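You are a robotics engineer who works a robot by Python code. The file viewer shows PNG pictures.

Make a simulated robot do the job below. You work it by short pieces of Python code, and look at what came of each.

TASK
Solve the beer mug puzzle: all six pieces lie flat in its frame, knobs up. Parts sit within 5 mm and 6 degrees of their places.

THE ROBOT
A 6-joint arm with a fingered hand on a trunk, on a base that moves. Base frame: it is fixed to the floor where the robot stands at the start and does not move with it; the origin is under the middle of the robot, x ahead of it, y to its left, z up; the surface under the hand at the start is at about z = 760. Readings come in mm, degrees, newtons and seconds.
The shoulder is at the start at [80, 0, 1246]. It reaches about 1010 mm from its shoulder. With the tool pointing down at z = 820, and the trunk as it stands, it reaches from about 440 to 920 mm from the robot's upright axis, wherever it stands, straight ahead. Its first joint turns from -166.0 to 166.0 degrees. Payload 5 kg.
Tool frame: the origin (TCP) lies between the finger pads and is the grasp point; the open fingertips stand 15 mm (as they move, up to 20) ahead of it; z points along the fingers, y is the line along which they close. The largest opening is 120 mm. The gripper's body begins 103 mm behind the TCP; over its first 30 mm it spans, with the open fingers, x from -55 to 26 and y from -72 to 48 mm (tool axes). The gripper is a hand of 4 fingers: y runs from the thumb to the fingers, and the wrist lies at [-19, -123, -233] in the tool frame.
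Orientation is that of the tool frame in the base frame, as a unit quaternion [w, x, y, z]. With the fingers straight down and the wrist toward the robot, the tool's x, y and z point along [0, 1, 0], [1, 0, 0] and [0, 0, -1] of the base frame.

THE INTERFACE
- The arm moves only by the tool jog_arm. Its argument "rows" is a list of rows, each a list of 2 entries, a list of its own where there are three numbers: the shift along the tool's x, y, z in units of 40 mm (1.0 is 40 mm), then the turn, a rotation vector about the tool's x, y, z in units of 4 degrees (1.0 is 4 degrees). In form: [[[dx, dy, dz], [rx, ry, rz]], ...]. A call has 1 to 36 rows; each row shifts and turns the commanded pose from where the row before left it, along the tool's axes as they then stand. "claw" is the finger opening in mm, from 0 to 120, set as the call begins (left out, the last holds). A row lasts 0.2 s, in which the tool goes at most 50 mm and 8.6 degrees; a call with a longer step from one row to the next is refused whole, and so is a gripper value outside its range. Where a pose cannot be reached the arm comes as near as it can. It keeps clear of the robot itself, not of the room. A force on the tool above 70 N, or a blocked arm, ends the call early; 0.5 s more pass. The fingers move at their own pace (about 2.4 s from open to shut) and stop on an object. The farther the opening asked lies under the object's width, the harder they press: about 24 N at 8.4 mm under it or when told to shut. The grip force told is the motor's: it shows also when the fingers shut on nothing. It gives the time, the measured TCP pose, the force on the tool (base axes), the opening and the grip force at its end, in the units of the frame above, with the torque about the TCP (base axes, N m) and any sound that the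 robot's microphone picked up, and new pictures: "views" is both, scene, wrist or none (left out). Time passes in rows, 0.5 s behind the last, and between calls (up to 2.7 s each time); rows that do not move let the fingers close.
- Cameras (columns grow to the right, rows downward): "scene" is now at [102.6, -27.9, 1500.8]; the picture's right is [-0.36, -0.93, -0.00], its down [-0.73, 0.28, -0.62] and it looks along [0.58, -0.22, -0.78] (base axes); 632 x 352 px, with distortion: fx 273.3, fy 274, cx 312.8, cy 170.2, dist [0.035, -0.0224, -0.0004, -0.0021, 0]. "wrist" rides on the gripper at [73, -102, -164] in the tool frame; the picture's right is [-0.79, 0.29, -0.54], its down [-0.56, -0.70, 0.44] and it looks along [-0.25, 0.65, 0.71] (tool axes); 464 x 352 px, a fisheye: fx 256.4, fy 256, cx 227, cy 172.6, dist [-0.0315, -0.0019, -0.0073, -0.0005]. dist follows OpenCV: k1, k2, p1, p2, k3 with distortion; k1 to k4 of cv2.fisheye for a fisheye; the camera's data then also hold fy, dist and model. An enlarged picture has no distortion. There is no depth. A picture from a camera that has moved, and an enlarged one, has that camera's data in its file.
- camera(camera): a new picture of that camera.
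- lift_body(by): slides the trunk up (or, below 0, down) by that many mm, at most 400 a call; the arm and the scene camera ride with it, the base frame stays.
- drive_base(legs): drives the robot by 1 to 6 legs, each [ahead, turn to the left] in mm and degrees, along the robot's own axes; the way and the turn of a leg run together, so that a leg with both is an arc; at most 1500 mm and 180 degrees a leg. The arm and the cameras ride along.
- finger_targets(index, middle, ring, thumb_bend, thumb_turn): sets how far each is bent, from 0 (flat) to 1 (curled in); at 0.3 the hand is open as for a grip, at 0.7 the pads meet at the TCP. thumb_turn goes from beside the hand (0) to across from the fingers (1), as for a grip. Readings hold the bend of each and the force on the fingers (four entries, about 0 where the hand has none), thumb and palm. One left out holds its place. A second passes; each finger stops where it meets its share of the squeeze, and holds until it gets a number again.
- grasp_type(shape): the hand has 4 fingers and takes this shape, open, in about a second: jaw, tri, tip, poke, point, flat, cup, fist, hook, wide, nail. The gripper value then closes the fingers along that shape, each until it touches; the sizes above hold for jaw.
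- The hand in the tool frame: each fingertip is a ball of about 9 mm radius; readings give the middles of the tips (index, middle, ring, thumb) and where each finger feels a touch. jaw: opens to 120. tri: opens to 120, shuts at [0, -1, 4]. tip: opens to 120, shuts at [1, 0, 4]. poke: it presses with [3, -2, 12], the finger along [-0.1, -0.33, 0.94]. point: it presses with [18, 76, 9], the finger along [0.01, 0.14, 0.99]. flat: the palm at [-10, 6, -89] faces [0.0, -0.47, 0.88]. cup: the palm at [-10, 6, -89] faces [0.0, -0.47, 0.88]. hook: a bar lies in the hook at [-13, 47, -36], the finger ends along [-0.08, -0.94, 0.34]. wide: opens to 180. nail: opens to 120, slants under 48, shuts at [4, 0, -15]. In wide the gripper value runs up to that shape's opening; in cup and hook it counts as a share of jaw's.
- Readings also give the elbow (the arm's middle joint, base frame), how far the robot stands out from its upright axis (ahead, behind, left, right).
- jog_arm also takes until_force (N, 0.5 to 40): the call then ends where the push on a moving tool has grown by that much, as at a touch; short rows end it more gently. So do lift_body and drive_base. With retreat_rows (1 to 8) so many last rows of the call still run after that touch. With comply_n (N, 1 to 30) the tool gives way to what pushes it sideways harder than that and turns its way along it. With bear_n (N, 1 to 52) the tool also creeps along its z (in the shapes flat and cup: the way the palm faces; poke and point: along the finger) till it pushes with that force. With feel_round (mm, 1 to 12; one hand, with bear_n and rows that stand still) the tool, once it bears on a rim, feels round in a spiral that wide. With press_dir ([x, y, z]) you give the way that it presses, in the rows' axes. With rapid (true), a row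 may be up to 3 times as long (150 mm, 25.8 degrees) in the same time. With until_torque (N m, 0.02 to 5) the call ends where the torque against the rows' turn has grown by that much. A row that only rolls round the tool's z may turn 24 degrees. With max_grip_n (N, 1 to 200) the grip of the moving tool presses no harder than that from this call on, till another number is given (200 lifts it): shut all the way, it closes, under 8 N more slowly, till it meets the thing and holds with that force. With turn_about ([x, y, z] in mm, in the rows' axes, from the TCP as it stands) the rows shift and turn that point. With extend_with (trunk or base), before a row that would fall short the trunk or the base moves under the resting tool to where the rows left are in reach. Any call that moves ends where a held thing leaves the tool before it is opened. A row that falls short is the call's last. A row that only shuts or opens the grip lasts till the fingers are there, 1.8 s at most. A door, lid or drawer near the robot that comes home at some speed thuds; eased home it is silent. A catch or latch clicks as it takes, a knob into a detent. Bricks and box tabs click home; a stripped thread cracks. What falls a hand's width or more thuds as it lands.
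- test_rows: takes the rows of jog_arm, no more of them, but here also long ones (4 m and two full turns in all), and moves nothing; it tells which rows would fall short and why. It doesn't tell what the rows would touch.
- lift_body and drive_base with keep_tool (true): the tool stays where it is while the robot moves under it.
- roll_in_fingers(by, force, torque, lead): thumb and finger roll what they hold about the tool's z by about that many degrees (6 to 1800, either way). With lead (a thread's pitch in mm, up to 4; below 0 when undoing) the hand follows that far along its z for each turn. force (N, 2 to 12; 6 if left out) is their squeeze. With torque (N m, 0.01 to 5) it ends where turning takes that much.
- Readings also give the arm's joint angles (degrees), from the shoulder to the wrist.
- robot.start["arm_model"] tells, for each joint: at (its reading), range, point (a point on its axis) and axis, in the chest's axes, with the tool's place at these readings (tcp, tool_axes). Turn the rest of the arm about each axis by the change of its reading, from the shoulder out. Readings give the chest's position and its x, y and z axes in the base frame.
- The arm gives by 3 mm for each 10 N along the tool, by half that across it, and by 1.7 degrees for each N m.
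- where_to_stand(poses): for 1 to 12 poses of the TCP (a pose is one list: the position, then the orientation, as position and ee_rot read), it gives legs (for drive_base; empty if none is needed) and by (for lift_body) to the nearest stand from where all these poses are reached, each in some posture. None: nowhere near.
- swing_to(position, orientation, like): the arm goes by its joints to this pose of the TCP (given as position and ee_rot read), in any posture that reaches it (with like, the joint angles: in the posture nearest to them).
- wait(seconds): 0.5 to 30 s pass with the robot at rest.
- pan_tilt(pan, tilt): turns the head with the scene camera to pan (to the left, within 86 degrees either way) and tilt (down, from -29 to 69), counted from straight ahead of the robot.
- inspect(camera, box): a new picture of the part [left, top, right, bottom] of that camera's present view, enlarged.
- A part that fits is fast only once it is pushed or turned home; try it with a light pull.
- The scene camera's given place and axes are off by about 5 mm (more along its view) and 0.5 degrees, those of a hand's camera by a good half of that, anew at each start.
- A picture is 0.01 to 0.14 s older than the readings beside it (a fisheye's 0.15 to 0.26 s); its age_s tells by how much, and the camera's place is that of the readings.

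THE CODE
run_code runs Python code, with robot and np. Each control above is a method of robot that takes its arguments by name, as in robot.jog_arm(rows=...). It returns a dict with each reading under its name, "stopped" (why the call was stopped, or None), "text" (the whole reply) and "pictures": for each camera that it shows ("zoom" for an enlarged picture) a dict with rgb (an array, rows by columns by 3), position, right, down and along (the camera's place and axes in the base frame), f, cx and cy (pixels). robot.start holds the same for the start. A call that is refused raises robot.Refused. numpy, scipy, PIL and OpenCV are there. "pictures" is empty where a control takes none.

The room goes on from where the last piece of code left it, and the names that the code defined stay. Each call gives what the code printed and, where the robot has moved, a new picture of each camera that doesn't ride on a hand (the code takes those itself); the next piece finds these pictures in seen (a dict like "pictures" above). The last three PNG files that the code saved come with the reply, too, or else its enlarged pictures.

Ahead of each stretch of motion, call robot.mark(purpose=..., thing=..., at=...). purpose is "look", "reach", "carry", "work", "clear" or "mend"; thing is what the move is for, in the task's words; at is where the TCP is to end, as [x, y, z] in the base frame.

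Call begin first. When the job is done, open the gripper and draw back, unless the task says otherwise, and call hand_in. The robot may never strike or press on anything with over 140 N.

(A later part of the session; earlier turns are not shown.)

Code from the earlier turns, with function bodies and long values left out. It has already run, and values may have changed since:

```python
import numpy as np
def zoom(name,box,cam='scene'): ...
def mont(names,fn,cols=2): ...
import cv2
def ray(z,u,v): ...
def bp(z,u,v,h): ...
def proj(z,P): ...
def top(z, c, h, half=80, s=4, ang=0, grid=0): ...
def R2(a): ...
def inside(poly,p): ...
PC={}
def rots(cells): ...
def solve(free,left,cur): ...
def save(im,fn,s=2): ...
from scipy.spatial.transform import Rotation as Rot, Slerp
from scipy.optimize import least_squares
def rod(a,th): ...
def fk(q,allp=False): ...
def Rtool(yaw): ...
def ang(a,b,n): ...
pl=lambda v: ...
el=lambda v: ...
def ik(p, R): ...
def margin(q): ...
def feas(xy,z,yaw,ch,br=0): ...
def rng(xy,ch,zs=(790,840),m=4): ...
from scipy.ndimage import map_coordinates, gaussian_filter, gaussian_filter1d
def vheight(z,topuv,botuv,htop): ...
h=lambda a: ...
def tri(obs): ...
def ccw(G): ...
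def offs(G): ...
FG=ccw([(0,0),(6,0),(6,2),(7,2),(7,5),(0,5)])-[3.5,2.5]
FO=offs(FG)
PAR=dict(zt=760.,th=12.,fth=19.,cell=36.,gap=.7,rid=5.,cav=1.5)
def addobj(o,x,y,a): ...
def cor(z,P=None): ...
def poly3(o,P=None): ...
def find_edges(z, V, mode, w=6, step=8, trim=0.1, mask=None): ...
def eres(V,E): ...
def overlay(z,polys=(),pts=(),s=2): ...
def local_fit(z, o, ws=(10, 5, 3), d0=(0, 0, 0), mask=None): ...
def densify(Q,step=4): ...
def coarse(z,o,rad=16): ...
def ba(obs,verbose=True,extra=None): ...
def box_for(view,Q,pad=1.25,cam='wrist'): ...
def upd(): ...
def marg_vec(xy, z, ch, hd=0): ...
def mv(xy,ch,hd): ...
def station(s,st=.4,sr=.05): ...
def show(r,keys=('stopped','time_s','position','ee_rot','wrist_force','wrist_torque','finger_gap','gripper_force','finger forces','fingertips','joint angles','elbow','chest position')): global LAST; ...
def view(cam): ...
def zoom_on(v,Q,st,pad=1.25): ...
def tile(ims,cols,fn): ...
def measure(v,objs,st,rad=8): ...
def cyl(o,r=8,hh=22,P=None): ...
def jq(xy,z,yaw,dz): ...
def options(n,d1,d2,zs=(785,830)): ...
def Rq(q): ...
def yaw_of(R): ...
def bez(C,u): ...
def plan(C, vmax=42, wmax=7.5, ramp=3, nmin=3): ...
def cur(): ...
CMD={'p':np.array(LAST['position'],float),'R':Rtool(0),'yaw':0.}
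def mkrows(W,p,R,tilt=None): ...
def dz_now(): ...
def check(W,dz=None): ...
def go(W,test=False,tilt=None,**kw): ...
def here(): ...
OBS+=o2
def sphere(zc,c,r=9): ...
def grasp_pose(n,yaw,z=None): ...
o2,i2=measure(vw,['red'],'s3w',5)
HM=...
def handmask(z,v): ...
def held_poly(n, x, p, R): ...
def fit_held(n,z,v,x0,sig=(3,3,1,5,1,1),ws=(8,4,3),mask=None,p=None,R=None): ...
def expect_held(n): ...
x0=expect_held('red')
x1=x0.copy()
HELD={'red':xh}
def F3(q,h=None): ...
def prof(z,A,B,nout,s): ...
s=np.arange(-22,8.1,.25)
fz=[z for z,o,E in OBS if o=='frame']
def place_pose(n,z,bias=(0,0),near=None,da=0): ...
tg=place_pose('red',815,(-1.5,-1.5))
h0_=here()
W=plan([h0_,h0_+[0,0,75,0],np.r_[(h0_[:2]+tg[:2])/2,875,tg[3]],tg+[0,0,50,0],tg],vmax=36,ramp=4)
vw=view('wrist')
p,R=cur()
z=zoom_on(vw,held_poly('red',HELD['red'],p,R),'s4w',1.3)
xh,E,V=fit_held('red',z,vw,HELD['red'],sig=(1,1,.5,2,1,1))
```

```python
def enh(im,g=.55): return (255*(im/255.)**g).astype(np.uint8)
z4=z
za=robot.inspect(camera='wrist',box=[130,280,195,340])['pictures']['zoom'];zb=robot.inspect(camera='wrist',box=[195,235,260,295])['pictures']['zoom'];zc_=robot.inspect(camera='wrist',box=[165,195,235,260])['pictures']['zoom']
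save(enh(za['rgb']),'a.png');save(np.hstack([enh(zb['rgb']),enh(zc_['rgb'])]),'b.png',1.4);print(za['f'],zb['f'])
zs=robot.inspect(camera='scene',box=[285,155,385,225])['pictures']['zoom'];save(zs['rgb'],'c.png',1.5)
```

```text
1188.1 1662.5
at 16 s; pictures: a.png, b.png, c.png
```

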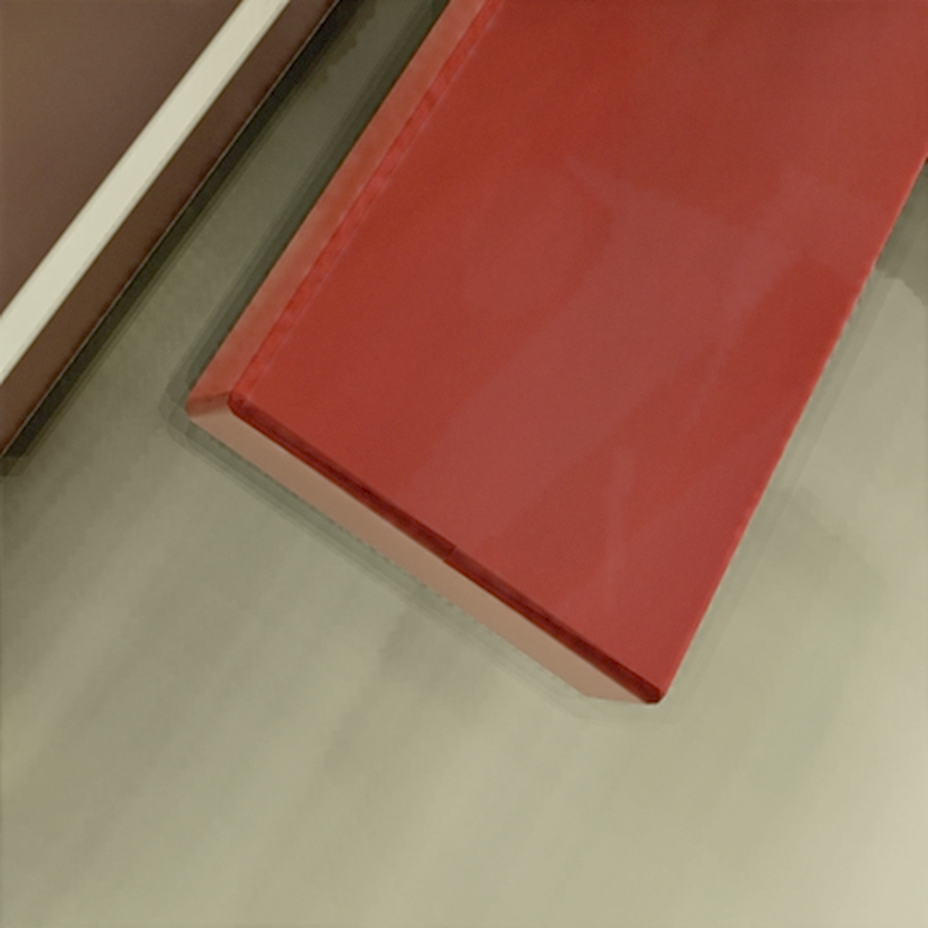

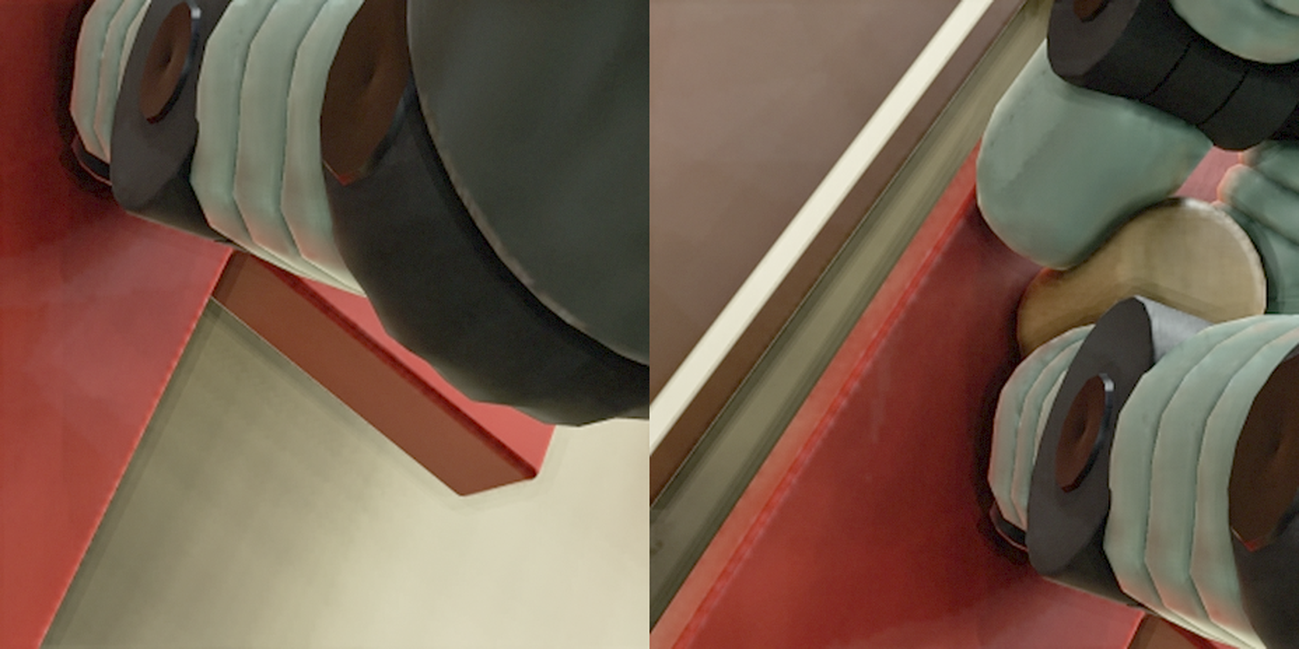

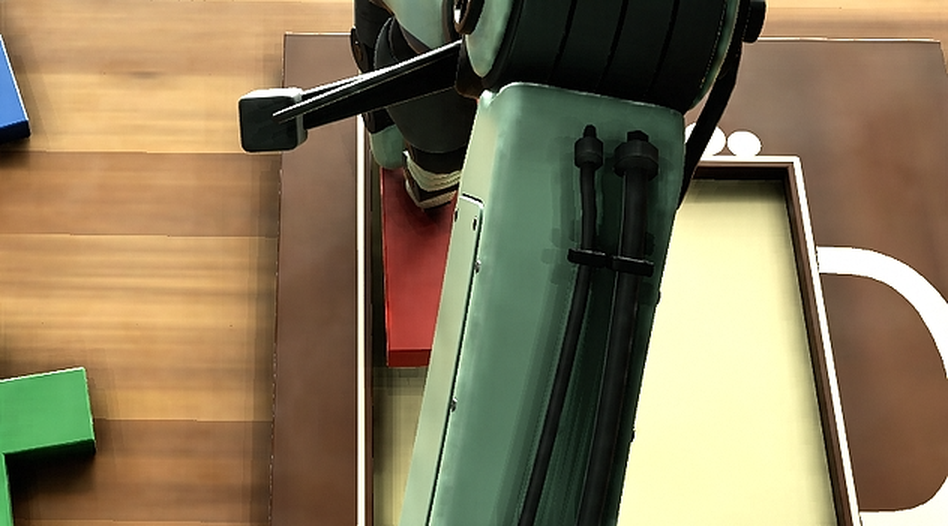

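```python
GEO=dict(g=.5,b=.6,th=12.,rw=1.45)
def piece_samples(n,step=3.,geo=None):
    geo=geo or GEO; G=PC[n]['G']*36.;O=PC[n]['O'];S=[]
    for i in range(len(G)):
        j=(i+1)%len(G);a,b=G[i]+O[i]*.5,G[j]+O[j]*.5;L=np.linalg.norm(b-a);t=(b-a)/L;nn=np.array([-t[1],t[0]])
        for d in np.linspace(3.5,L-3.5,int((L-7)/step)+1):
            c=a+t*d-nn*.5
            for k,(o,h_) in enumerate([(geo['g']+geo['b'],0),(geo['g'],-geo['b']),(geo['g'],-geo['th']+geo['b'])]):
                S.append((*(c+nn*o),h_,*t,0,k,i))
    return np.array(S)
def frame_samples(step=5.,geo=None):
    geo=geo or GEO; G=FG*36.-FO*5;S=[]
    for i in range(len(G)):
        a,b=G[i],G[(i+1)%len(G)];L=np.linalg.norm(b-a);t=(b-a)/L;nn=np.array([-t[1],t[0]])
        for d in np.linspace(5,L-5,int((L-10)/step)+1):
            c=a+t*d
            if c[0]>88 and c[1]<-17 and c[1]>-80 and c[0]<115: continue
            for o in(-geo['rw'],geo['rw']): S.append((*(c+nn*o),0,*t,0,3,i))
    return np.array(S)
def Rz(a): return rod(np.array([0,0,1.]),np.radians(a))
def pose_RT(x):
    # x,y,z (knob foot / frame centre), yaw, tilt about base x, about base y
    return Rot.from_rotvec(np.radians([x[4],x[5],0])).as_matrix()@Rz(x[3]),np.array(x[:3])
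def wpts(S,x): 
    R,t=pose_RT(x); return S[:,:3]@R.T+t
def top_poly(n,x,off=.5):
    Q=PC[n]['G']*36.+PC[n]['O']*off; return wpts(np.c_[Q,np.zeros(len(Q))],x)
def hidden_by(n,x,P,cam,own=False):
    R,t=pose_RT(x);Pl=(P-t)@R;c=(cam-t)@R;poly=(PC[n]['G']*36.+PC[n]['O']*.5).astype(np.float32);out=np.zeros(len(P),bool)
    for k,q in enumerate(Pl):
        for h_ in((0,) if own else(0,-6,-12)):
            if q[2]<h_-1.5:
                u=q+(c-q)*(h_-q[2])/(c[2]-q[2])
                if cv2.pointPolygonTest(poly,(float(u[0]),float(u[1])),True)>-(.7 if own else 1.5): out[k]=True
        for h_ in(0,5,10,15,19):
            if q[2]<h_+1:
                u=q+(c-q)*(h_-q[2])/(c[2]-q[2])
                if np.hypot(u[0],u[1])<9.5: out[k]=True
    return out
def visible(o,S,x,v,mask,others=()):
    vc=cor(v);cam=vc['position'];R,t=pose_RT(x);P=wpts(S,x);ok=np.ones(len(S),bool)
    if o!='frame':
        c=(cam-t)@R;d=c-S[:,:3];out=d[:,0]*S[:,4]-d[:,1]*S[:,3];sl=out/d[:,2];k=S[:,6]
        ok&=np.where(k==0,(sl>-.3)|(sl<-1),np.where(k==1,sl>-1,sl>.07))
        ok&=~hidden_by(o,x,P,cam,True)
    for n,xo in others:
        if n!=o: ok&=~hidden_by(n,xo,P,cam)
    if mask is not None:
        uv=proj(vc,P); ok&=np.array([cv2.pointPolygonTest(mask,(float(a),float(b)),True)<-1 for a,b in uv])
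    return ok
def get_tiles(v,P,st,size):
    uv=proj(cor(v),P);H,W=v['rgb'].shape[:2];sx,sy=size
    uv=uv[(uv[:,0]>0)&(uv[:,0]<W)&(uv[:,1]>0)&(uv[:,1]<H)];T=[]
    left=np.ones(len(uv),bool)
    while left.sum()>3 and len(T)<10:
        U=uv[left];cnt=[((np.abs(U-c)<[sx*.38,sy*.38]).all(1)).sum() for c in U];c=U[int(np.argmax(cnt))]
        m=(np.abs(U-c)<[sx*.38,sy*.38]).all(1);c=(U[m].min(0)+U[m].max(0))/2
        c=np.clip(c,[sx/2,sy/2],[W-sx/2,H-sy/2])
        b=[int(round(q)) for q in(c[0]-sx/2,c[1]-sy/2,c[0]+sx/2,c[1]+sy/2)]
        z=robot.inspect(camera=v['cam'],box=b)['pictures']['zoom'];z['cam']=v['cam'];z['st']=st;T.append(z)
        idx=np.where(left)[0][m];left[idx]=False
    return T
SS=np.arange(-30,30.01,.25)
class Fit:
    def __init__(s,o,S,x,tiles,sm=3.):
        s.o=o;s.x0=np.array(x,float);s.tiles=tiles;zc=[cor(z) for z in tiles];P=wpts(S,x);R,_=pose_RT(x);Tn=S[:,3:6]@R.T
        UV=np.array([proj(z,P) for z in zc]);mg=np.array([np.minimum(np.minimum(u[:,0],z['rgb'].shape[1]-u[:,0]),np.minimum(u[:,1],z['rgb'].shape[0]-u[:,1])) for u,z in zip(UV,zc)])
        sc=np.where(mg>14,np.minimum(mg,40)*1e3+np.array([z['f'] for z in zc])[:,None],-1);ti=sc.argmax(0);ok=sc.max(0)>0
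        s.S=S[ok];s.ti=ti[ok];P=P[ok];Tn=Tn[ok];N=len(P);s.c=np.zeros((N,2));s.n=np.zeros((N,2));s.G=np.zeros((N,len(SS)));s.pm=np.zeros(N)
        for k,z in enumerate(zc):
            m=s.ti==k
            if not m.any(): continue
            c=proj(z,P[m]);t=proj(z,P[m]+Tn[m])-c;tl=np.linalg.norm(t,axis=1)[:,None];nn=np.stack([-t[:,1],t[:,0]],1)/tl
            g=c[:,None,None]+SS[None,:,None,None]*nn[:,None,None]+np.linspace(-1.3,1.3,9)[None,None,:,None]*t[:,None,None]
            im=enh(z['rgb'],.7).astype(float)
            pr=np.stack([map_coordinates(im[...,j],[g[...,1],g[...,0]],order=1,mode='nearest').mean(2) for j in range(3)],-1)
            s.G[m]=np.linalg.norm(gaussian_filter1d(pr,sm,axis=1,order=1),axis=2)*4;s.c[m]=c;s.n[m]=nn
            s.pm[m]=z['f']/((P[m]-z['position'])@z['along'])
        s.J=np.stack([(s.off(s.x0+np.eye(6)[i]*.1)-s.off(s.x0))/.1 for i in range(6)],1)
    def off(s,x,P_=None,S=None):
        P=wpts(s.S if S is None else S,x);out=np.zeros(len(P))
        for k,z in enumerate(s.tiles):
            m=s.ti==k
            if m.any(): out[m]=((proj(cor(z,P_),P[m])-s.c[m])*s.n[m]).sum(1)
        return out
    def peaks(s,x,w=2.):
        o=s.off(x);s.m=np.full(len(o),np.nan);s.w=np.zeros(len(o))
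        for i,G in enumerate(s.G):
            k=np.where((G[1:-1]>=G[:-2])&(G[1:-1]>G[2:])&(np.abs(SS[1:-1]-o[i])<w)&(G[1:-1]>1.5))[0]+1
            if len(k):
                k=k[np.argmax(G[k]*np.exp(-.5*((SS[k]-o[i])/w)**2))];s.m[i]=SS[k]+.125*(G[k-1]-G[k+1])/(G[k-1]-2*G[k]+G[k+1]-1e-9);s.w[i]=min(1,G[k]/10)
        s.m0=np.nan_to_num(s.m)
    def res(s,x,P_=None,S=None,sg=.4,neff=40):
        return (s.off(x,P_,S)-s.m0)*s.w/sg*min(1,np.sqrt(neff/max(1,(s.w>0).sum())))
def search(F,sig,xp=None,seed=0):
    rs=np.random.RandomState(seed);sig=np.array(sig,float);x0=F[0].x0;xp=x0 if xp is None else xp
    J=np.vstack([f.J for f in F]);G=np.vstack([f.G for f in F]);G=G/(G+8);ar=np.arange(len(G))[None]
    def score(D,Gs):
        k=np.clip(np.round((D@J.T-SS[0])*4).astype(int),0,len(SS)-1)
        return Gs[ar,k].mean(1)-.002*(((D+x0-xp)/sig)**2).sum(1)
    D=rs.randn(20000,6)*sig+xp-x0
    Ci=J.T@J/len(J)
    for bl in(12,8,5,3,2,1,.5,.3):
        Gs=gaussian_filter1d(G,bl*2,axis=1);sc=score(D,Gs);top_=D[np.argsort(-sc)[:150]]
        L=np.linalg.cholesky(np.linalg.inv(Ci*6/(bl*.7)**2+np.diag(4/sig**2)))
        for it in range(12):
            Dn=top_+rs.randn(len(top_),6)@L.T;b=score(Dn,Gs)>score(top_,Gs);top_[b]=Dn[b]
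        D=np.vstack([top_,np.repeat(top_,20,0)+rs.randn(3000,6)@L.T])
    sc=score(D,G);return x0+D[sc.argmax()],sc.max()
def refine(F,x,xp,sig,name=''):
    for w in(2.,1.5):
        for f in F: f.peaks(x,w)
        r=least_squares(lambda x:np.concatenate([f.res(x) for f in F]+[(x-xp)/sig]),x,loss='soft_l1');x=r.x
    sd=np.sqrt(np.diag(np.linalg.inv(r.jac.T@r.jac)))
    print(name,x.round(2),'sd',sd.round(2),[(int((f.w>0).sum()),len(f.w),round(float(np.nanstd(f.off(x)-f.m)),2)) for f in F])
    return x
def draw(F,x,ims=None):
    ims={} if ims is None else ims
    for f in F:
        o=f.off(x)
        for k,z in enumerate(f.tiles):
            im=ims.setdefault(id(z),np.ascontiguousarray(enh(z['rgb'],.7)))
            for i in np.where(f.ti==k)[0]:
                q=f.c[i]+f.n[i]*o[i];cv2.circle(im,tuple(int(a) for a in np.round(q*8)),7,(0,255,255) if f.w[i]>0 else (255,0,255),-1,cv2.LINE_AA,3)
    return ims
def fit_obj(o,x0,views,sig,others=(),tiles=None):
    S=frame_samples() if o=='frame' else piece_samples(o);F=[];Sv=[]
    for k,(v,st,mask) in enumerate(views):
        s_=S[visible(o,S,x0,v,mask,others)]
        T=tiles[k] if tiles else get_tiles(v,wpts(s_,x0),st,(105,58) if v['cam']=='scene' else ((130,130) if o=='frame' else (85,85)))
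        if T: F.append(Fit(o,s_,x0,T))
    x,sc=search(F,sig); x=refine(F,x,x0,np.array(sig,float),f'{o} score {sc:.2f}'); return x,F
def rest_pose(o):
    return np.array([PAR[o+'x'],PAR[o+'y'],PAR['zt']+(PAR['fth'] if o=='frame' else PAR['th']),PAR[o+'a'],0,0])
def held_world(n):
    p,R=cur();x=HELD[n];tl=R@np.array([x[4],x[5],0]);return np.r_[p+R@x[:3],yaw_of(R)+x[3],tl[0],tl[1]]
import time;t0=time.time()
x0=held_world('red');print(x0.round(2))
xr,Fr=fit_obj('red',x0,[(vw,'s4w',HM)],(1.5,1.5,1,1.5,2,2))
xf,Ff=fit_obj('frame',rest_pose('frame'),[(vw,'s4w',HM)],(1.5,1.5,1.5,.3,.2,.2),[('red',xr)]);print(rest_pose('frame').round(2))
tile(list(draw(Fr,xr).values()),3,'a.png');tile(list(draw(Ff,xf).values()),3,'b.png');print(time.time()-t0)
```

```text
[ 7.2424e+02 -2.5261e+02  7.9861e+02 -2.1160e+01 -0.0000e+00 -5.0000e-02]
red score 0.64 [ 7.2578e+02 -2.5199e+02  7.9841e+02 -2.0070e+01 -1.0000e-02  1.5800e+00] sd [0.03 0.05 0.18 0.04 0.14 0.15] [(143, 148, 0.54)]
frame score 0.93 [ 6.3350e+02 -2.9011e+02  7.8037e+02 -2.1460e+01 -1.2000e-01  5.0000e-02] sd [0.23 0.17 0.52 0.03 0.22 0.14] [(121, 121, 0.27)]
[ 633.6  -291.14  782.69  -21.35    0.      0.  ]
8.63067102432251
at 16 s; pictures: a.png, b.png
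```

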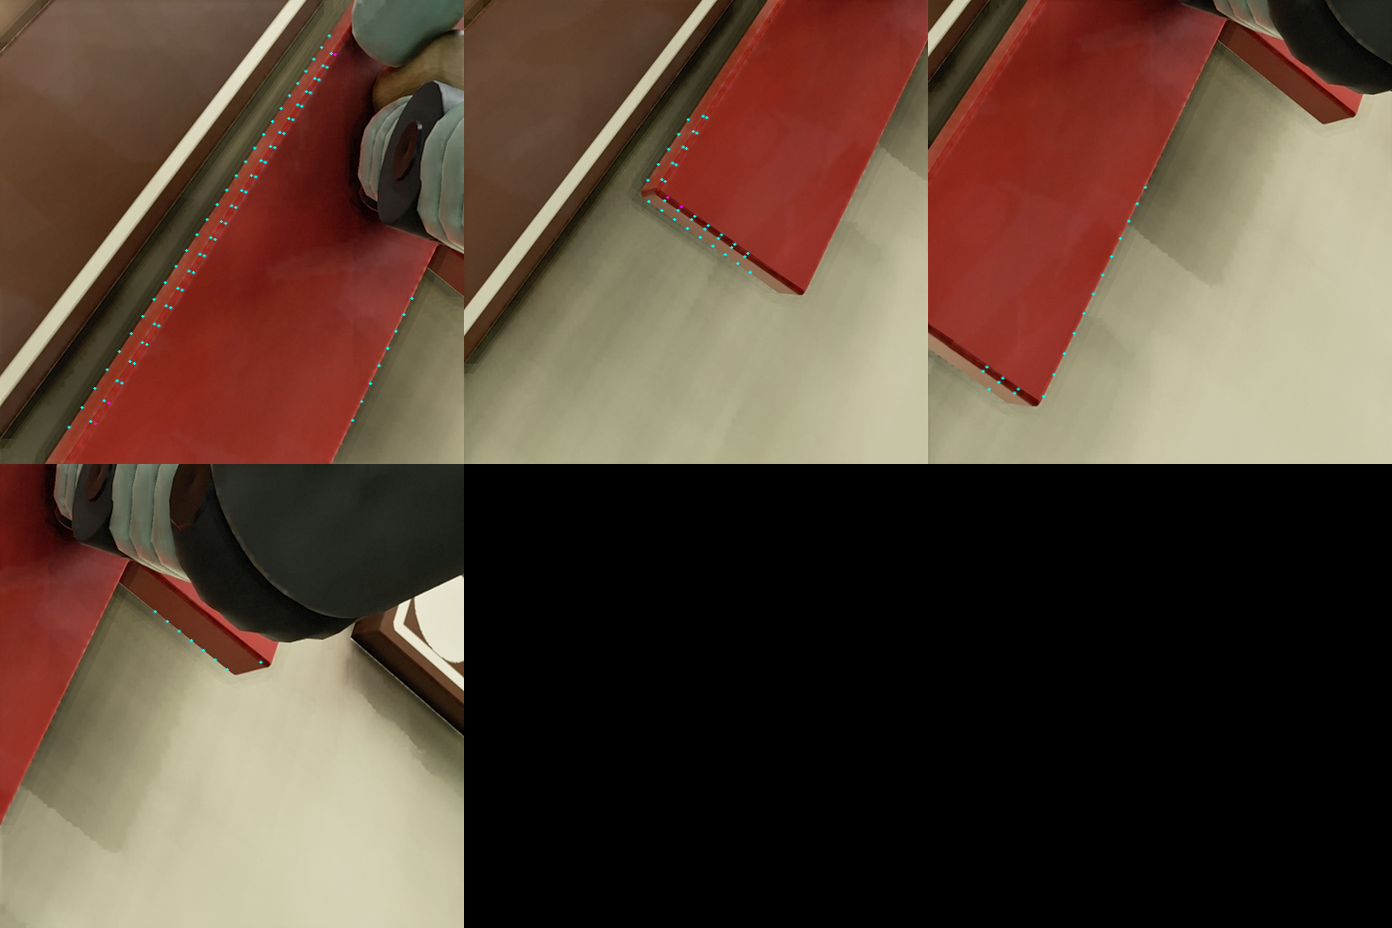

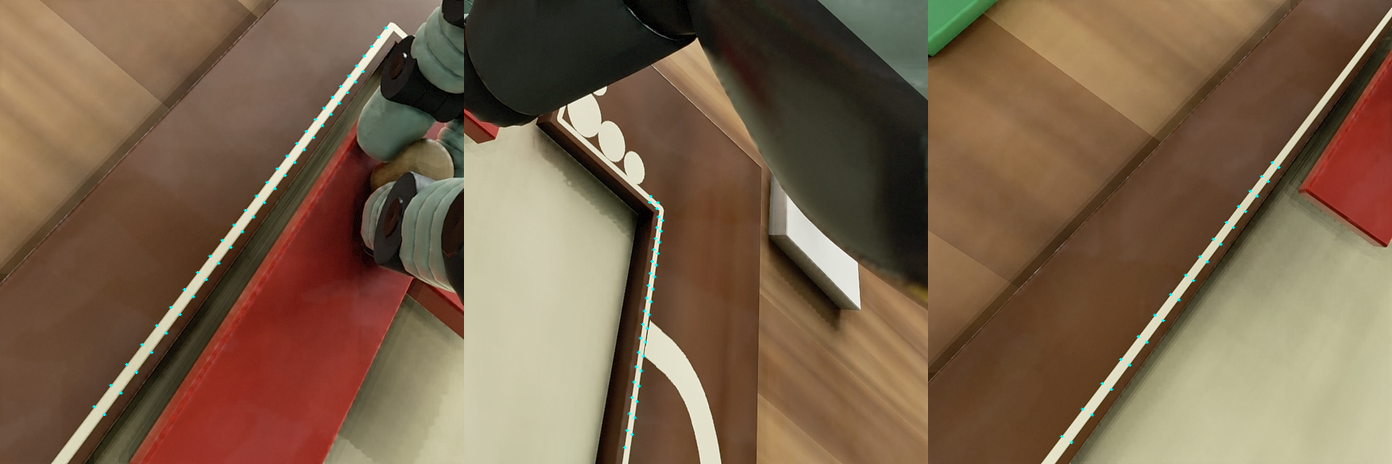

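```python
np.set_printoptions(suppress=True,linewidth=160)
cal=[('red',xr,Fr[0])]
for z,o,E in OBS:
    if z['cam']=='wrist' and o!='frame':
        S=piece_samples(o);x0=rest_pose(o);ok=visible(o,S,x0,z,None)
        if z['st']=='s2w':
            ok&=np.array([cv2.pointPolygonTest(np.array([(280,130),(464,0),(464,464),(280,260)],np.float32),(float(a),float(b)),True)<0 for a,b in proj(cor(z),wpts(S,x0))])
        f=Fit(o,S[ok],x0,[z]);sg=np.array((1,1,1.5,.3,.1,.1));x,sc=search([f],sg);x=refine([f],x,x0,sg,f'{o} {z["st"]} {sc:.2f}');print('    d',(x-x0).round(2),'px/mm',f.pm.mean().round(1));cal.append((o,x,f))
def Sgeo(S,g,b,th):
    S=S.copy();nn=np.stack([-S[:,4],S[:,3]],1);k=S[:,6]
    S[:,:2]+=nn*((g-GEO['g'])+(k==0)*(b-GEO['b']))[:,None];S[:,2]=np.where(k==0,0,np.where(k==1,-b,-th+b));return S
def fcal(y):
    r=[]
    for i,(o,x,f) in enumerate(cal):
        d=y[3+6*i:9+6*i];r.append(f.res(x+d,None,Sgeo(f.S,*y[:3])));r.append((x+d-f.x0)/(np.array([3,3,3,2,3,3]) if i==0 else np.array([3,3,3,1,.1,.1])))
    return np.concatenate(r)
r=least_squares(fcal,np.r_[.5,.6,12,np.zeros(6*len(cal))],loss='soft_l1');print(r.x[:3].round(2),np.sqrt(np.diag(np.linalg.inv(r.jac.T@r.jac)))[:3].round(2))
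for i,(o,x,f) in enumerate(cal):
    d=r.x[3+6*i:9+6*i];e=(f.off(x+d,None,Sgeo(f.S,*r.x[:3]))-f.m)
    print(o,(x+d-f.x0).round(2),{(int(ed),int(k)):round(float(np.nanmean(e[m])),1) for ed in np.unique(f.S[:,7]) for k in range(3) for m in[(f.S[:,7]==ed)&(f.S[:,6]==k)&(f.w>0)] if m.sum()>2})
```

```text
yellow s0 0.84 [ 527.23 -566.33  772.98    5.85    0.      0.19] sd [0.19 0.06 0.3  0.07 0.09 0.16] [(291, 301, 0.72)]
    d [-0.07  0.15  0.25  0.04  0.    0.19] px/mm 2.4
white s0 0.79 [ 735.29 -575.34  773.19  -24.98    0.01   -0.03] sd [0.48 0.07 0.41 0.08 0.08 0.08] [(166, 209, 0.62)]
    d [-0.58  0.13  0.46 -0.02  0.01 -0.03] px/mm 2.5
white s1w 0.82 [ 735.5  -575.13  773.17  -24.94    0.01   -0.02] sd [0.21 0.05 0.27 0.05 0.08 0.07] [(214, 247, 0.46)]
    d [-0.36  0.33  0.44  0.03  0.01 -0.02] px/mm 3.7
yellow s1w 0.88 [ 527.07 -566.41  773.64    5.8     0.      0.07] sd [0.09 0.07 0.36 0.06 0.1  0.13] [(317, 317, 0.59)]
    d [-0.23  0.07  0.91 -0.01  0.    0.07] px/mm 1.8
red s2w 0.76 [992.65 114.67 771.51 -11.34  -0.1   -0.07] sd [0.06 0.08 0.3  0.06 0.16 0.12] [(223, 223, 0.64)]
    d [-0.35 -0.31 -1.22  0.03 -0.1  -0.07] px/mm 2.4
[ 0.63  0.39 11.79] [0.03 0.03 0.08]
red [1.38 0.88 0.28 0.98 0.12 1.93] {(0, 0): 2.7, (0, 1): -0.5, (0, 2): -0.3, (1, 1): 0.0, (2, 2): 0.2, (5, 0): 1.8, (5, 1): -0.4, (5, 2): 0.0}
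yellow [-0.2   0.16  0.37  0.04  0.02  0.22] {(0, 1): 0.4, (1, 0): -0.2, (1, 1): -0.3, (2, 0): -0.3, (2, 1): 1.1, (2, 2): -0.2, (3, 0): -0.9, (3, 1): -0.0, (4, 0): -0.3, (4, 1): 1.0, (4, 2): -0.2, (5, 0): -0.3, (5, 1): 0.8, (5, 2): -0.4, (6, 0): -0.5, (6, 1): 0.8, (6, 2): -0.1, (7, 0): -0.3, (7, 1): 0.3, (8, 1): 0.2, (9, 0): 0.3, (9, 1): -0.7}
white [-1.4   0.19  1.12 -0.01  0.06  0.05] {(0, 0): 0.2, (0, 2): -0.1, (1, 0): -0.7, (1, 1): 0.5, (1, 2): 0.3, (2, 0): 0.1, (3, 0): -0.9, (3, 1): 0.3, (3, 2): 0.7, (4, 0): 0.1, (5, 1): -0.1}
white [-0.96  0.38  1.1   0.01  0.07  0.04] {(0, 0): 0.6, (0, 1): -0.9, (0, 2): 0.1, (1, 1): -0.2, (1, 2): 0.2, (2, 1): 0.1, (3, 1): -0.5, (3, 2): 0.3, (4, 1): 0.1, (5, 0): -0.6, (5, 1): 0.4}
yellow [-0.31  0.11  1.12 -0.01  0.01  0.11] {(0, 0): -0.4, (0, 1): 0.2, (1, 0): -0.5, (1, 1): 0.2, (2, 0): -0.1, (2, 1): 0.8, (2, 2): -0.4, (3, 0): -0.9, (3, 1): -0.2, (4, 0): -0.4, (4, 1): 0.5, (4, 2): -0.0, (5, 0): -0.3, (5, 1): 0.5, (5, 2): -0.1, (6, 0): -0.2, (6, 1): 0.7, (6, 2): -0.3, (7, 0): -0.3, (7, 1): 0.2, (8, 1): 0.3, (9, 0): -0.8, (9, 1): -0.1}
red [-0.42 -0.19 -1.04  0.03 -0.06 -0.03] {(0, 0): 0.7, (0, 1): -0.7, (0, 2): -0.1, (1, 0): -0.2, (1, 1): 0.5, (4, 1): -0.2, (5, 0): -0.6, (5, 1): 0.4, (5, 2): 0.3}
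at 16 s; pictures: none, as the robot has not moved
```

```python
GEO.update(g=.55,b=.75,th=12.)
def rel(n,xp,xf):
    # piece pose in the frame's axes, minus its nominal place: dx(far), dy(left), height of its top over the paint, yaw, tilts
    Rf,tf=pose_RT(xf);Rp,tp=pose_RT(xp);d=Rf.T@(tp-tf);M=Rf.T@Rp
    a=np.degrees(np.arctan2(M[1,0]-M[0,1],M[0,0]+M[1,1]))
    tl=np.degrees([-M[1,2],M[0,2]])
    return np.r_[d[:2]-(PC[n]['kb']-[3.5,2.5])*36,d[2],(a-90*PC[n]['r']+180)%360-180,tl]
xr,Fr=fit_obj('red',xr,[(vw,'s4w',HM)],(1,1,1.5,1,1.5,1.5),tiles=[Fr[0].tiles])
f=Fr[0]
r=least_squares(lambda y:np.r_[f.res(xr+y[3:],None,Sgeo(f.S,*y[:3])),y[3:]/3,(y[2]-12)/.1],np.r_[.5,.7,12,np.zeros(6)],loss='soft_l1');print(r.x.round(2),np.sqrt(np.diag(np.linalg.inv(r.jac.T@r.jac))).round(2))
print('rel wrist',rel('red',xr,xf).round(2))
vs=view('scene');print(vs['position'])
SM=np.array([(318,130),(380,130),(366,175),(352,262),(322,262),(329,195),(331,180),(322,180)],np.float32)
xfs,Ffs=fit_obj('frame',rest_pose('frame'),[(vs,'s4s',SM)],(1.5,1.5,1.5,.2,.05,.05),[('red',xr)])
x0=xr+np.r_[xfs[:3]-xf[:3],0,0,0]
xrs,Frs=fit_obj('red',x0,[(vs,'s4s',SM)],(1,1,.05,1,.05,.05))
print('rel scene',rel('red',xrs,xfs).round(2))
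save(list(draw(Frs,xrs).values())[0],'a.png',2)
```

```text
red score 0.66 [ 725.69 -251.84  798.78  -20.19    0.32    1.84] sd [0.03 0.05 0.2  0.04 0.15 0.15] [(143, 143, 0.42)]
[ 0.58  0.82 12.04 -0.06  0.12  0.27 -0.02  0.03  0.09] [0.05 0.03 0.11 0.07 0.14 0.32 0.05 0.19 0.21]
rel wrist [-0.2  -2.7  18.57  1.26 -0.25  1.82]
[ 249.7  -27.4 1500.8]
frame score 0.93 [ 634.04 -290.53  781.03  -21.35   -0.01   -0.03] sd [0.13 0.1  0.28 0.03 0.05 0.06] [(224, 224, 0.19)]
red score 0.82 [ 725.89 -251.09  799.45  -20.13    0.31    1.84] sd [0.17 0.19 0.05 0.22 0.05 0.05] [(59, 59, 0.78)]
rel scene [-0.81 -1.83 18.38  1.22 -0.38  1.85]
at 16 s; pictures: a.png
```

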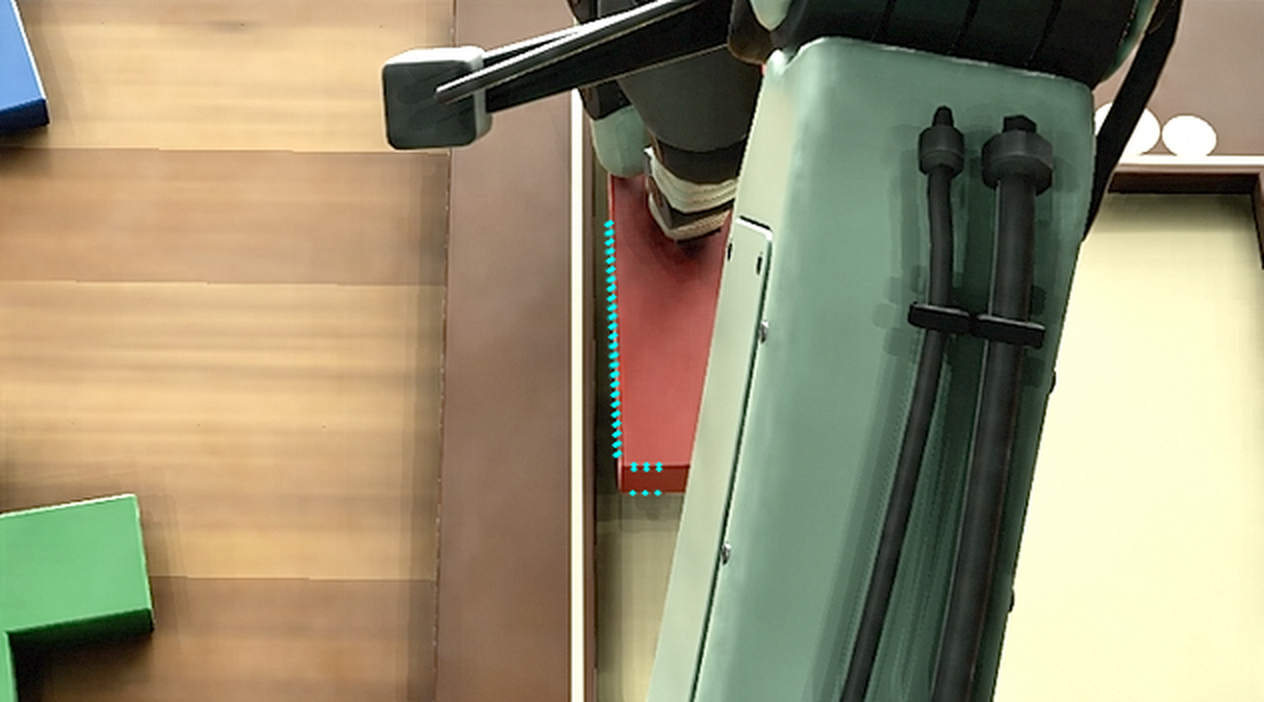

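```python
def resync():
    p,R=cur();y=yaw_of(R);y=CMD['yaw']+(y-CMD['yaw']+180)%360-180;CMD.update(p=p,R=R,yaw=y)
def rows_to(poses,p,R):
    rows=[]
    for pn,Rn in poses:
        rows.append([(R.T@(pn-p)/40).tolist(),(np.degrees(Rot.from_matrix(R.T@Rn).as_rotvec())/4).tolist()]);p,R=pn,Rn
    return rows
def correction(n,xp,xf,bias,da=0,level=True):
    Rf,tf=pose_RT(xf);Rp,tp=pose_RT(xp);d=Rf.T@(tp-tf)
    td=tf+Rf@np.r_[(PC[n]['kb']-[3.5,2.5])*36+bias,d[2]];Rd=Rf@Rz(90*PC[n]['r']+da)
    rv=Rot.from_matrix(Rd@Rp.T).as_rotvec()
    if not level: rv[:2]=0
    return tp,td-tp,rv
def servo(n,xp,xf,bias,downs,fr,level=True,**kw):
    # downs: depth after each row; fr: share of the correction after each row
    tp,dt,rv=correction(n,xp,xf,np.array(bias,float),level=level);p,R=cur();poses=[]
    print('correction',dt.round(2),np.degrees(rv).round(2))
    for k,dn in enumerate(downs):
        s=fr[k] if k<len(fr) else 1.;M=Rot.from_rotvec(rv*s).as_matrix()
        poses.append((tp+dt*s+M@(p-tp)-[0,0,dn],M@R))
    r=robot.jog_arm(rows=rows_to(poses,p,R),**kw);show(r);pm,Rm=cur()
    print('moved',(pm-p).round(1),'asked',(poses[-1][0]-p).round(1),'turned',np.degrees(Rot.from_matrix(Rm@R.T).as_rotvec()).round(2));resync();return r
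def to_held(n,xp):
    p,R=cur();tl=R.T@np.array([xp[4],xp[5],0]);tt=np.degrees(Rot.from_matrix(R@Rtool(yaw_of(R)).T).as_rotvec());tl=tl-R.T@tt
    HELD[n]=np.r_[R.T@(xp[:3]-p),(xp[3]-yaw_of(R)+180)%360-180,tl[0],tl[1]]
def held_world(n):
    p,R=cur();x=HELD[n];tl=R@np.array([x[4],x[5],0])+np.degrees(Rot.from_matrix(R@Rtool(yaw_of(R)).T).as_rotvec());return np.r_[p+R@x[:3],yaw_of(R)+x[3],tl[0],tl[1]]
to_held('red',xr);print(HELD['red'].round(2),held_world('red').round(2))
xfm=xf.copy();xfm[4:]=0
xf,_=xf,None
robot.mark(purpose='carry',thing='red puzzle piece',at=[726,-252,797])
r=servo('red',xr,xf,(-1.0,-1.2),[.5,1.5,3,5,7,9,11,13,14.5,15.5,16.5,17.3],[.3,.7,1],until_force=3)
print(r['text'])
vw=view('wrist');save(vw['rgb'],'c.png')
xr2,Fr=fit_obj('red',held_world('red'),[(vw,None,HM)],(1,1,1.5,1,1.5,1.5))
xf2,Ff=fit_obj('frame',xf,[(vw,None,HM)],(1.5,1.5,1.5,.3,.1,.1),[('red',xr2)])
print('rel wrist',rel('red',xr2,xf2).round(2));tile(list(draw(Fr,xr2).values()),3,'a.png')
```

```text
[ 1.98 -1.17 14.52 -8.59  1.63  0.05] [ 725.69 -251.84  798.78  -20.19    0.32    1.84]
correction [-0.2   1.69 -0.  ] [-0.46 -1.79 -1.26]
stopped: stopped in row 12: the force on the tool changed by as much as was asked; the commanded pose now lies on the row's line, as far along as the tool got | time_s: 19.5 | position: [726.6, -250.7, 800.5] | ee_rot: [0.014, 0.782, 0.623, 0.011] | wrist_force: [0.8, -0.7, -1.1] | wrist_torque: [0.02, -0.04, 0.02] | finger_gap: 3.9 | gripper_force: 15.1 | finger forces: [10.3, 9.5, 0.0, 0.1, 13.5, 0.1] | fingertips: [[11.5, 7.2, 4.3], [-12.0, 9.6, 5.1], [-33.1, -4.5, -78.2], [0.5, -13.6, 3.1]] | joint angles: [33.4, 14.6, 0.0, 111.1, 12.6, -88.5, -16.4] | elbow: [344.0, -75.5, 859.4] | chest position: [148.2, 0.7, 1246.3]
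moved [  0.1   3.3 -12.8] asked [ -0.7   1.8 -17.3] turned [-0.39 -2.24 -1.3 ]
time_s: 19.5
position: [726.6, -250.7, 800.5]
ee_rot: [0.014, 0.782, 0.623, 0.011]
wrist_force: [0.8, -0.7, -1.1]
wrist_torque: [0.02, -0.04, 0.02]
finger_gap: 3.9
gripper_force: 15.1
shape: tri
bend: [0.69, 0.7, 1.0, 0.67, 1.0]
finger forces: [10.3, 9.5, 0.0, 0.1, 13.5, 0.1]
fingertips: [[11.5, 7.2, 4.3], [-12.0, 9.6, 5.1], [-33.1, -4.5, -78.2], [0.5, -13.6, 3.1]]
touch: [[7.1, 4.4, 4.7], [-5.9, 4.9, 5.9], -, [0.3, -7.3, 4.0]]
joint angles: [33.4, 14.6, 0.0, 111.1, 12.6, -88.5, -16.4]
elbow: [344.0, -75.5, 859.4]
joints allow a turn about the tool's z of: [90.0, -70.0]
trunk travel left (down, up): [-525.0, 315.0]
robot x, y, heading: [146.1, -1.5, 0.7]
stands out: [634.0, 296.0, 338.0, 338.0]
chest position: [148.2, 0.7, 1246.3]
chest axes: [[1.0, 0.0015, 0.0], [-0.0015, 1.0, 0.0001], [0.0, -0.0001, 1.0]]
head pan, tilt: [-20.8, 51.7]
stopped in row 12: the force on the tool changed by as much as was asked; the commanded pose now lies on the row's line, as far along as the tool got
red score 0.67 [ 725.88 -249.4   784.17  -21.58   -3.6     1.53] sd [0.03 0.08 0.32 0.05 0.19 0.21] [(138, 140, 0.6)]
frame score 0.82 [ 632.78 -292.93  778.65  -21.34   -0.14    0.01] sd [0.22 0.13 0.25 0.03 0.1  0.09] [(108, 110, 0.64)]
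rel wrist [-1.12  2.41  5.65 -0.24 -3.76  0.15]
at 19 s; pictures: scene, c.png, a.png
```

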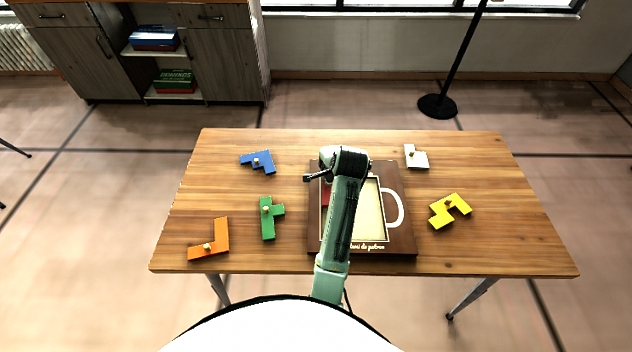

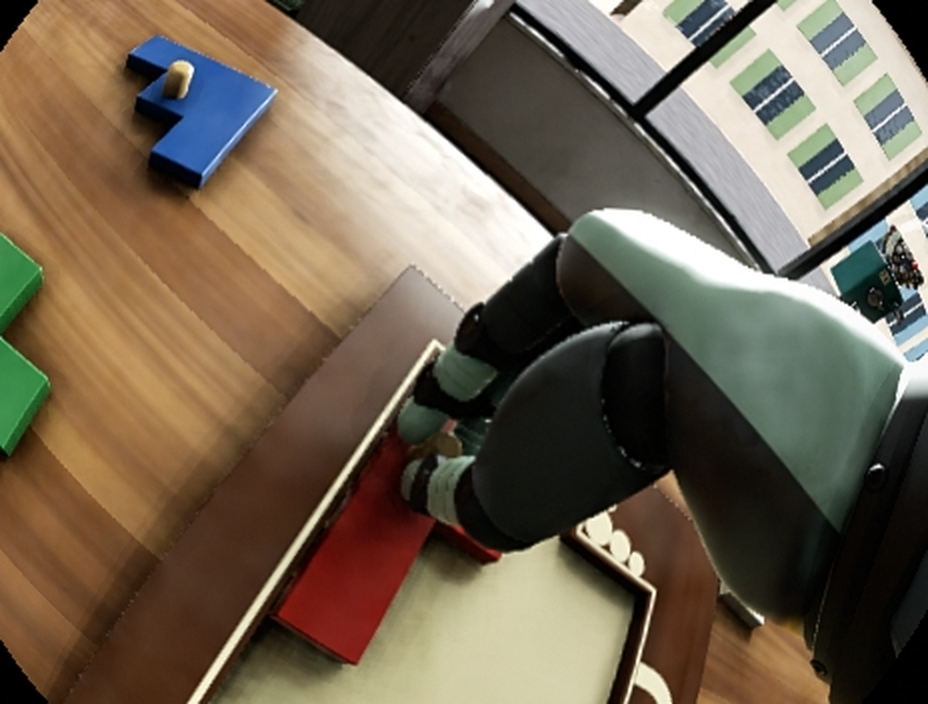

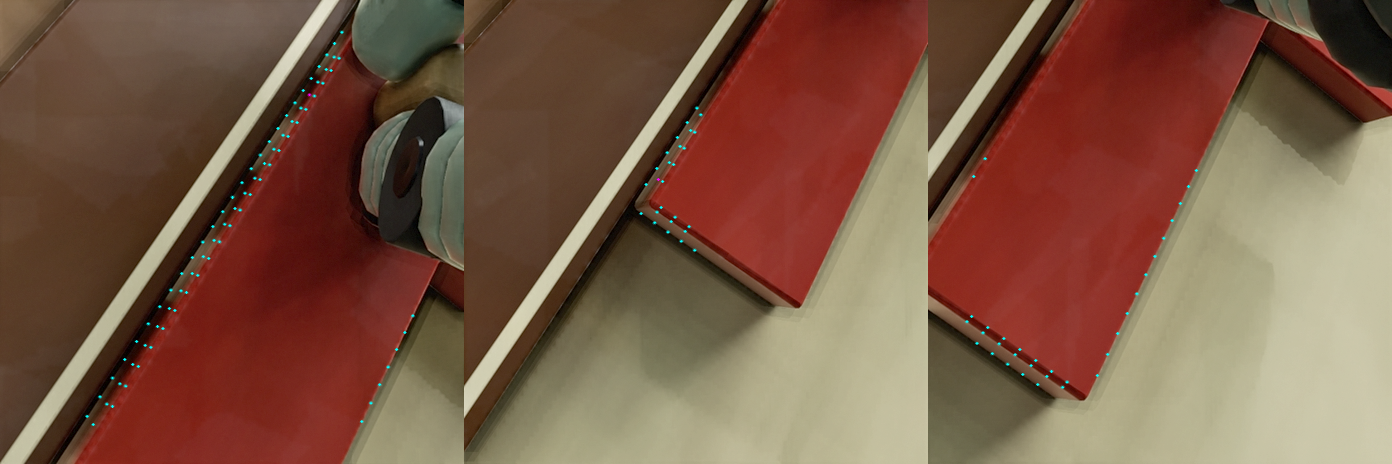

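```python
_fs=frame_samples
def frame_samples(step=5.,geo=None):
    S=_fs(step,geo);S[1::2,6]=4;return S
_init=Fit.__init__
def init2(s,o,S,x,tiles,sm=3.):
    _init(s,o,S,x,tiles,sm)
    if o=='frame':
        S2=s.S.copy();S2[:,:2]+=np.stack([-S2[:,4],S2[:,3]],1)*np.where(S2[:,6]==3,1,-1)[:,None]
        sg=np.sign(s.off(x,None,S2)-s.off(x))
        for k,z in enumerate(tiles):
            m=s.ti==k
            if not m.any(): continue
            nn=s.n[m];t=np.stack([nn[:,1],-nn[:,0]],1)*s.pm[m][:,None]
            g=s.c[m][:,None,None]+SS[None,:,None,None]*nn[:,None,None]+np.linspace(-1.3,1.3,9)[None,None,:,None]*t[:,None,None]
            pr=map_coordinates(z['rgb'][...,1].astype(float),[g[...,1],g[...,0]],order=1,mode='nearest').mean(2)
            s.G[m]=np.maximum(0,gaussian_filter1d(pr,sm,axis=1,order=1)*4*sg[m][:,None]-3)
Fit.__init__=init2
_hb=hidden_by
CAV=(FG*36.-FO*.5).astype(np.float32)
def hidden_by(n,x,P,cam,own=False):
    if n!='frame': return _hb(n,x,P,cam,own)
    R,t=pose_RT(x);Pl=(P-t)@R;c=(cam-t)@R;out=np.zeros(len(P),bool)
    for k,q in enumerate(Pl):
        if q[2]<0:
            u=q+(c-q)*(0-q[2])/(c[2]-q[2]); out[k]=cv2.pointPolygonTest(CAV,(float(u[0]),float(u[1])),True)<2
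    return out
xf2,Ff=fit_obj('frame',xf,[(vw,None,HM)],(1.5,1.5,1.5,.3,.1,.1),[('red',xr2)])
xr2,Fr=fit_obj('red',held_world('red'),[(vw,None,HM)],(1,1,1.5,1,.7,.7),[('frame',xf2)])
print('rel wrist',rel('red',xr2,xf2).round(2));tile(list(draw(Fr,xr2).values()),3,'a.png');tile(list(draw(Ff,xf2).values()),3,'b.png')
vs=view('scene')
xfs,Ffs=fit_obj('frame',xfs,[(vs,None,SM)],(1.5,1.5,1.5,.2,.05,.05),[('red',xr2)])
x0=xr2+np.r_[xfs[:3]-xf2[:3],0,0,0]
xrs,Frs=fit_obj('red',x0,[(vs,None,SM)],(1,1,.05,1,.05,.05))
print('rel scene',rel('red',xrs,xfs).round(2))
save(list(draw(Frs,xrs).values())[0][40:300,200:450],'c.png',4)
```

```text
frame score 0.89 [ 634.84 -290.31  781.11  -21.38   -0.2     0.03] sd [0.22 0.14 0.33 0.03 0.14 0.09] [(110, 110, 0.33)]
red score 0.66 [ 725.78 -248.91  786.2   -21.68   -1.71    0.59] sd [0.03 0.21 0.68 0.06 0.6  0.33] [(98, 107, 0.61)]
rel wrist [-2.41 -0.32  5.28 -0.3  -1.61 -0.03]
frame score 0.87 [ 634.16 -290.63  780.83  -21.36   -0.01   -0.04] sd [0.13 0.1  0.28 0.03 0.05 0.05] [(222, 227, 0.25)]
red score 0.81 [ 724.47 -248.97  785.91  -21.6    -1.71    0.59] sd [0.14 0.13 0.05 0.16 0.05 0.05] [(67, 70, 0.72)]
rel scene [-3.07 -0.31  5.02 -0.24 -1.81 -0.03]
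at 19 s; pictures: a.png, b.png, c.png
```

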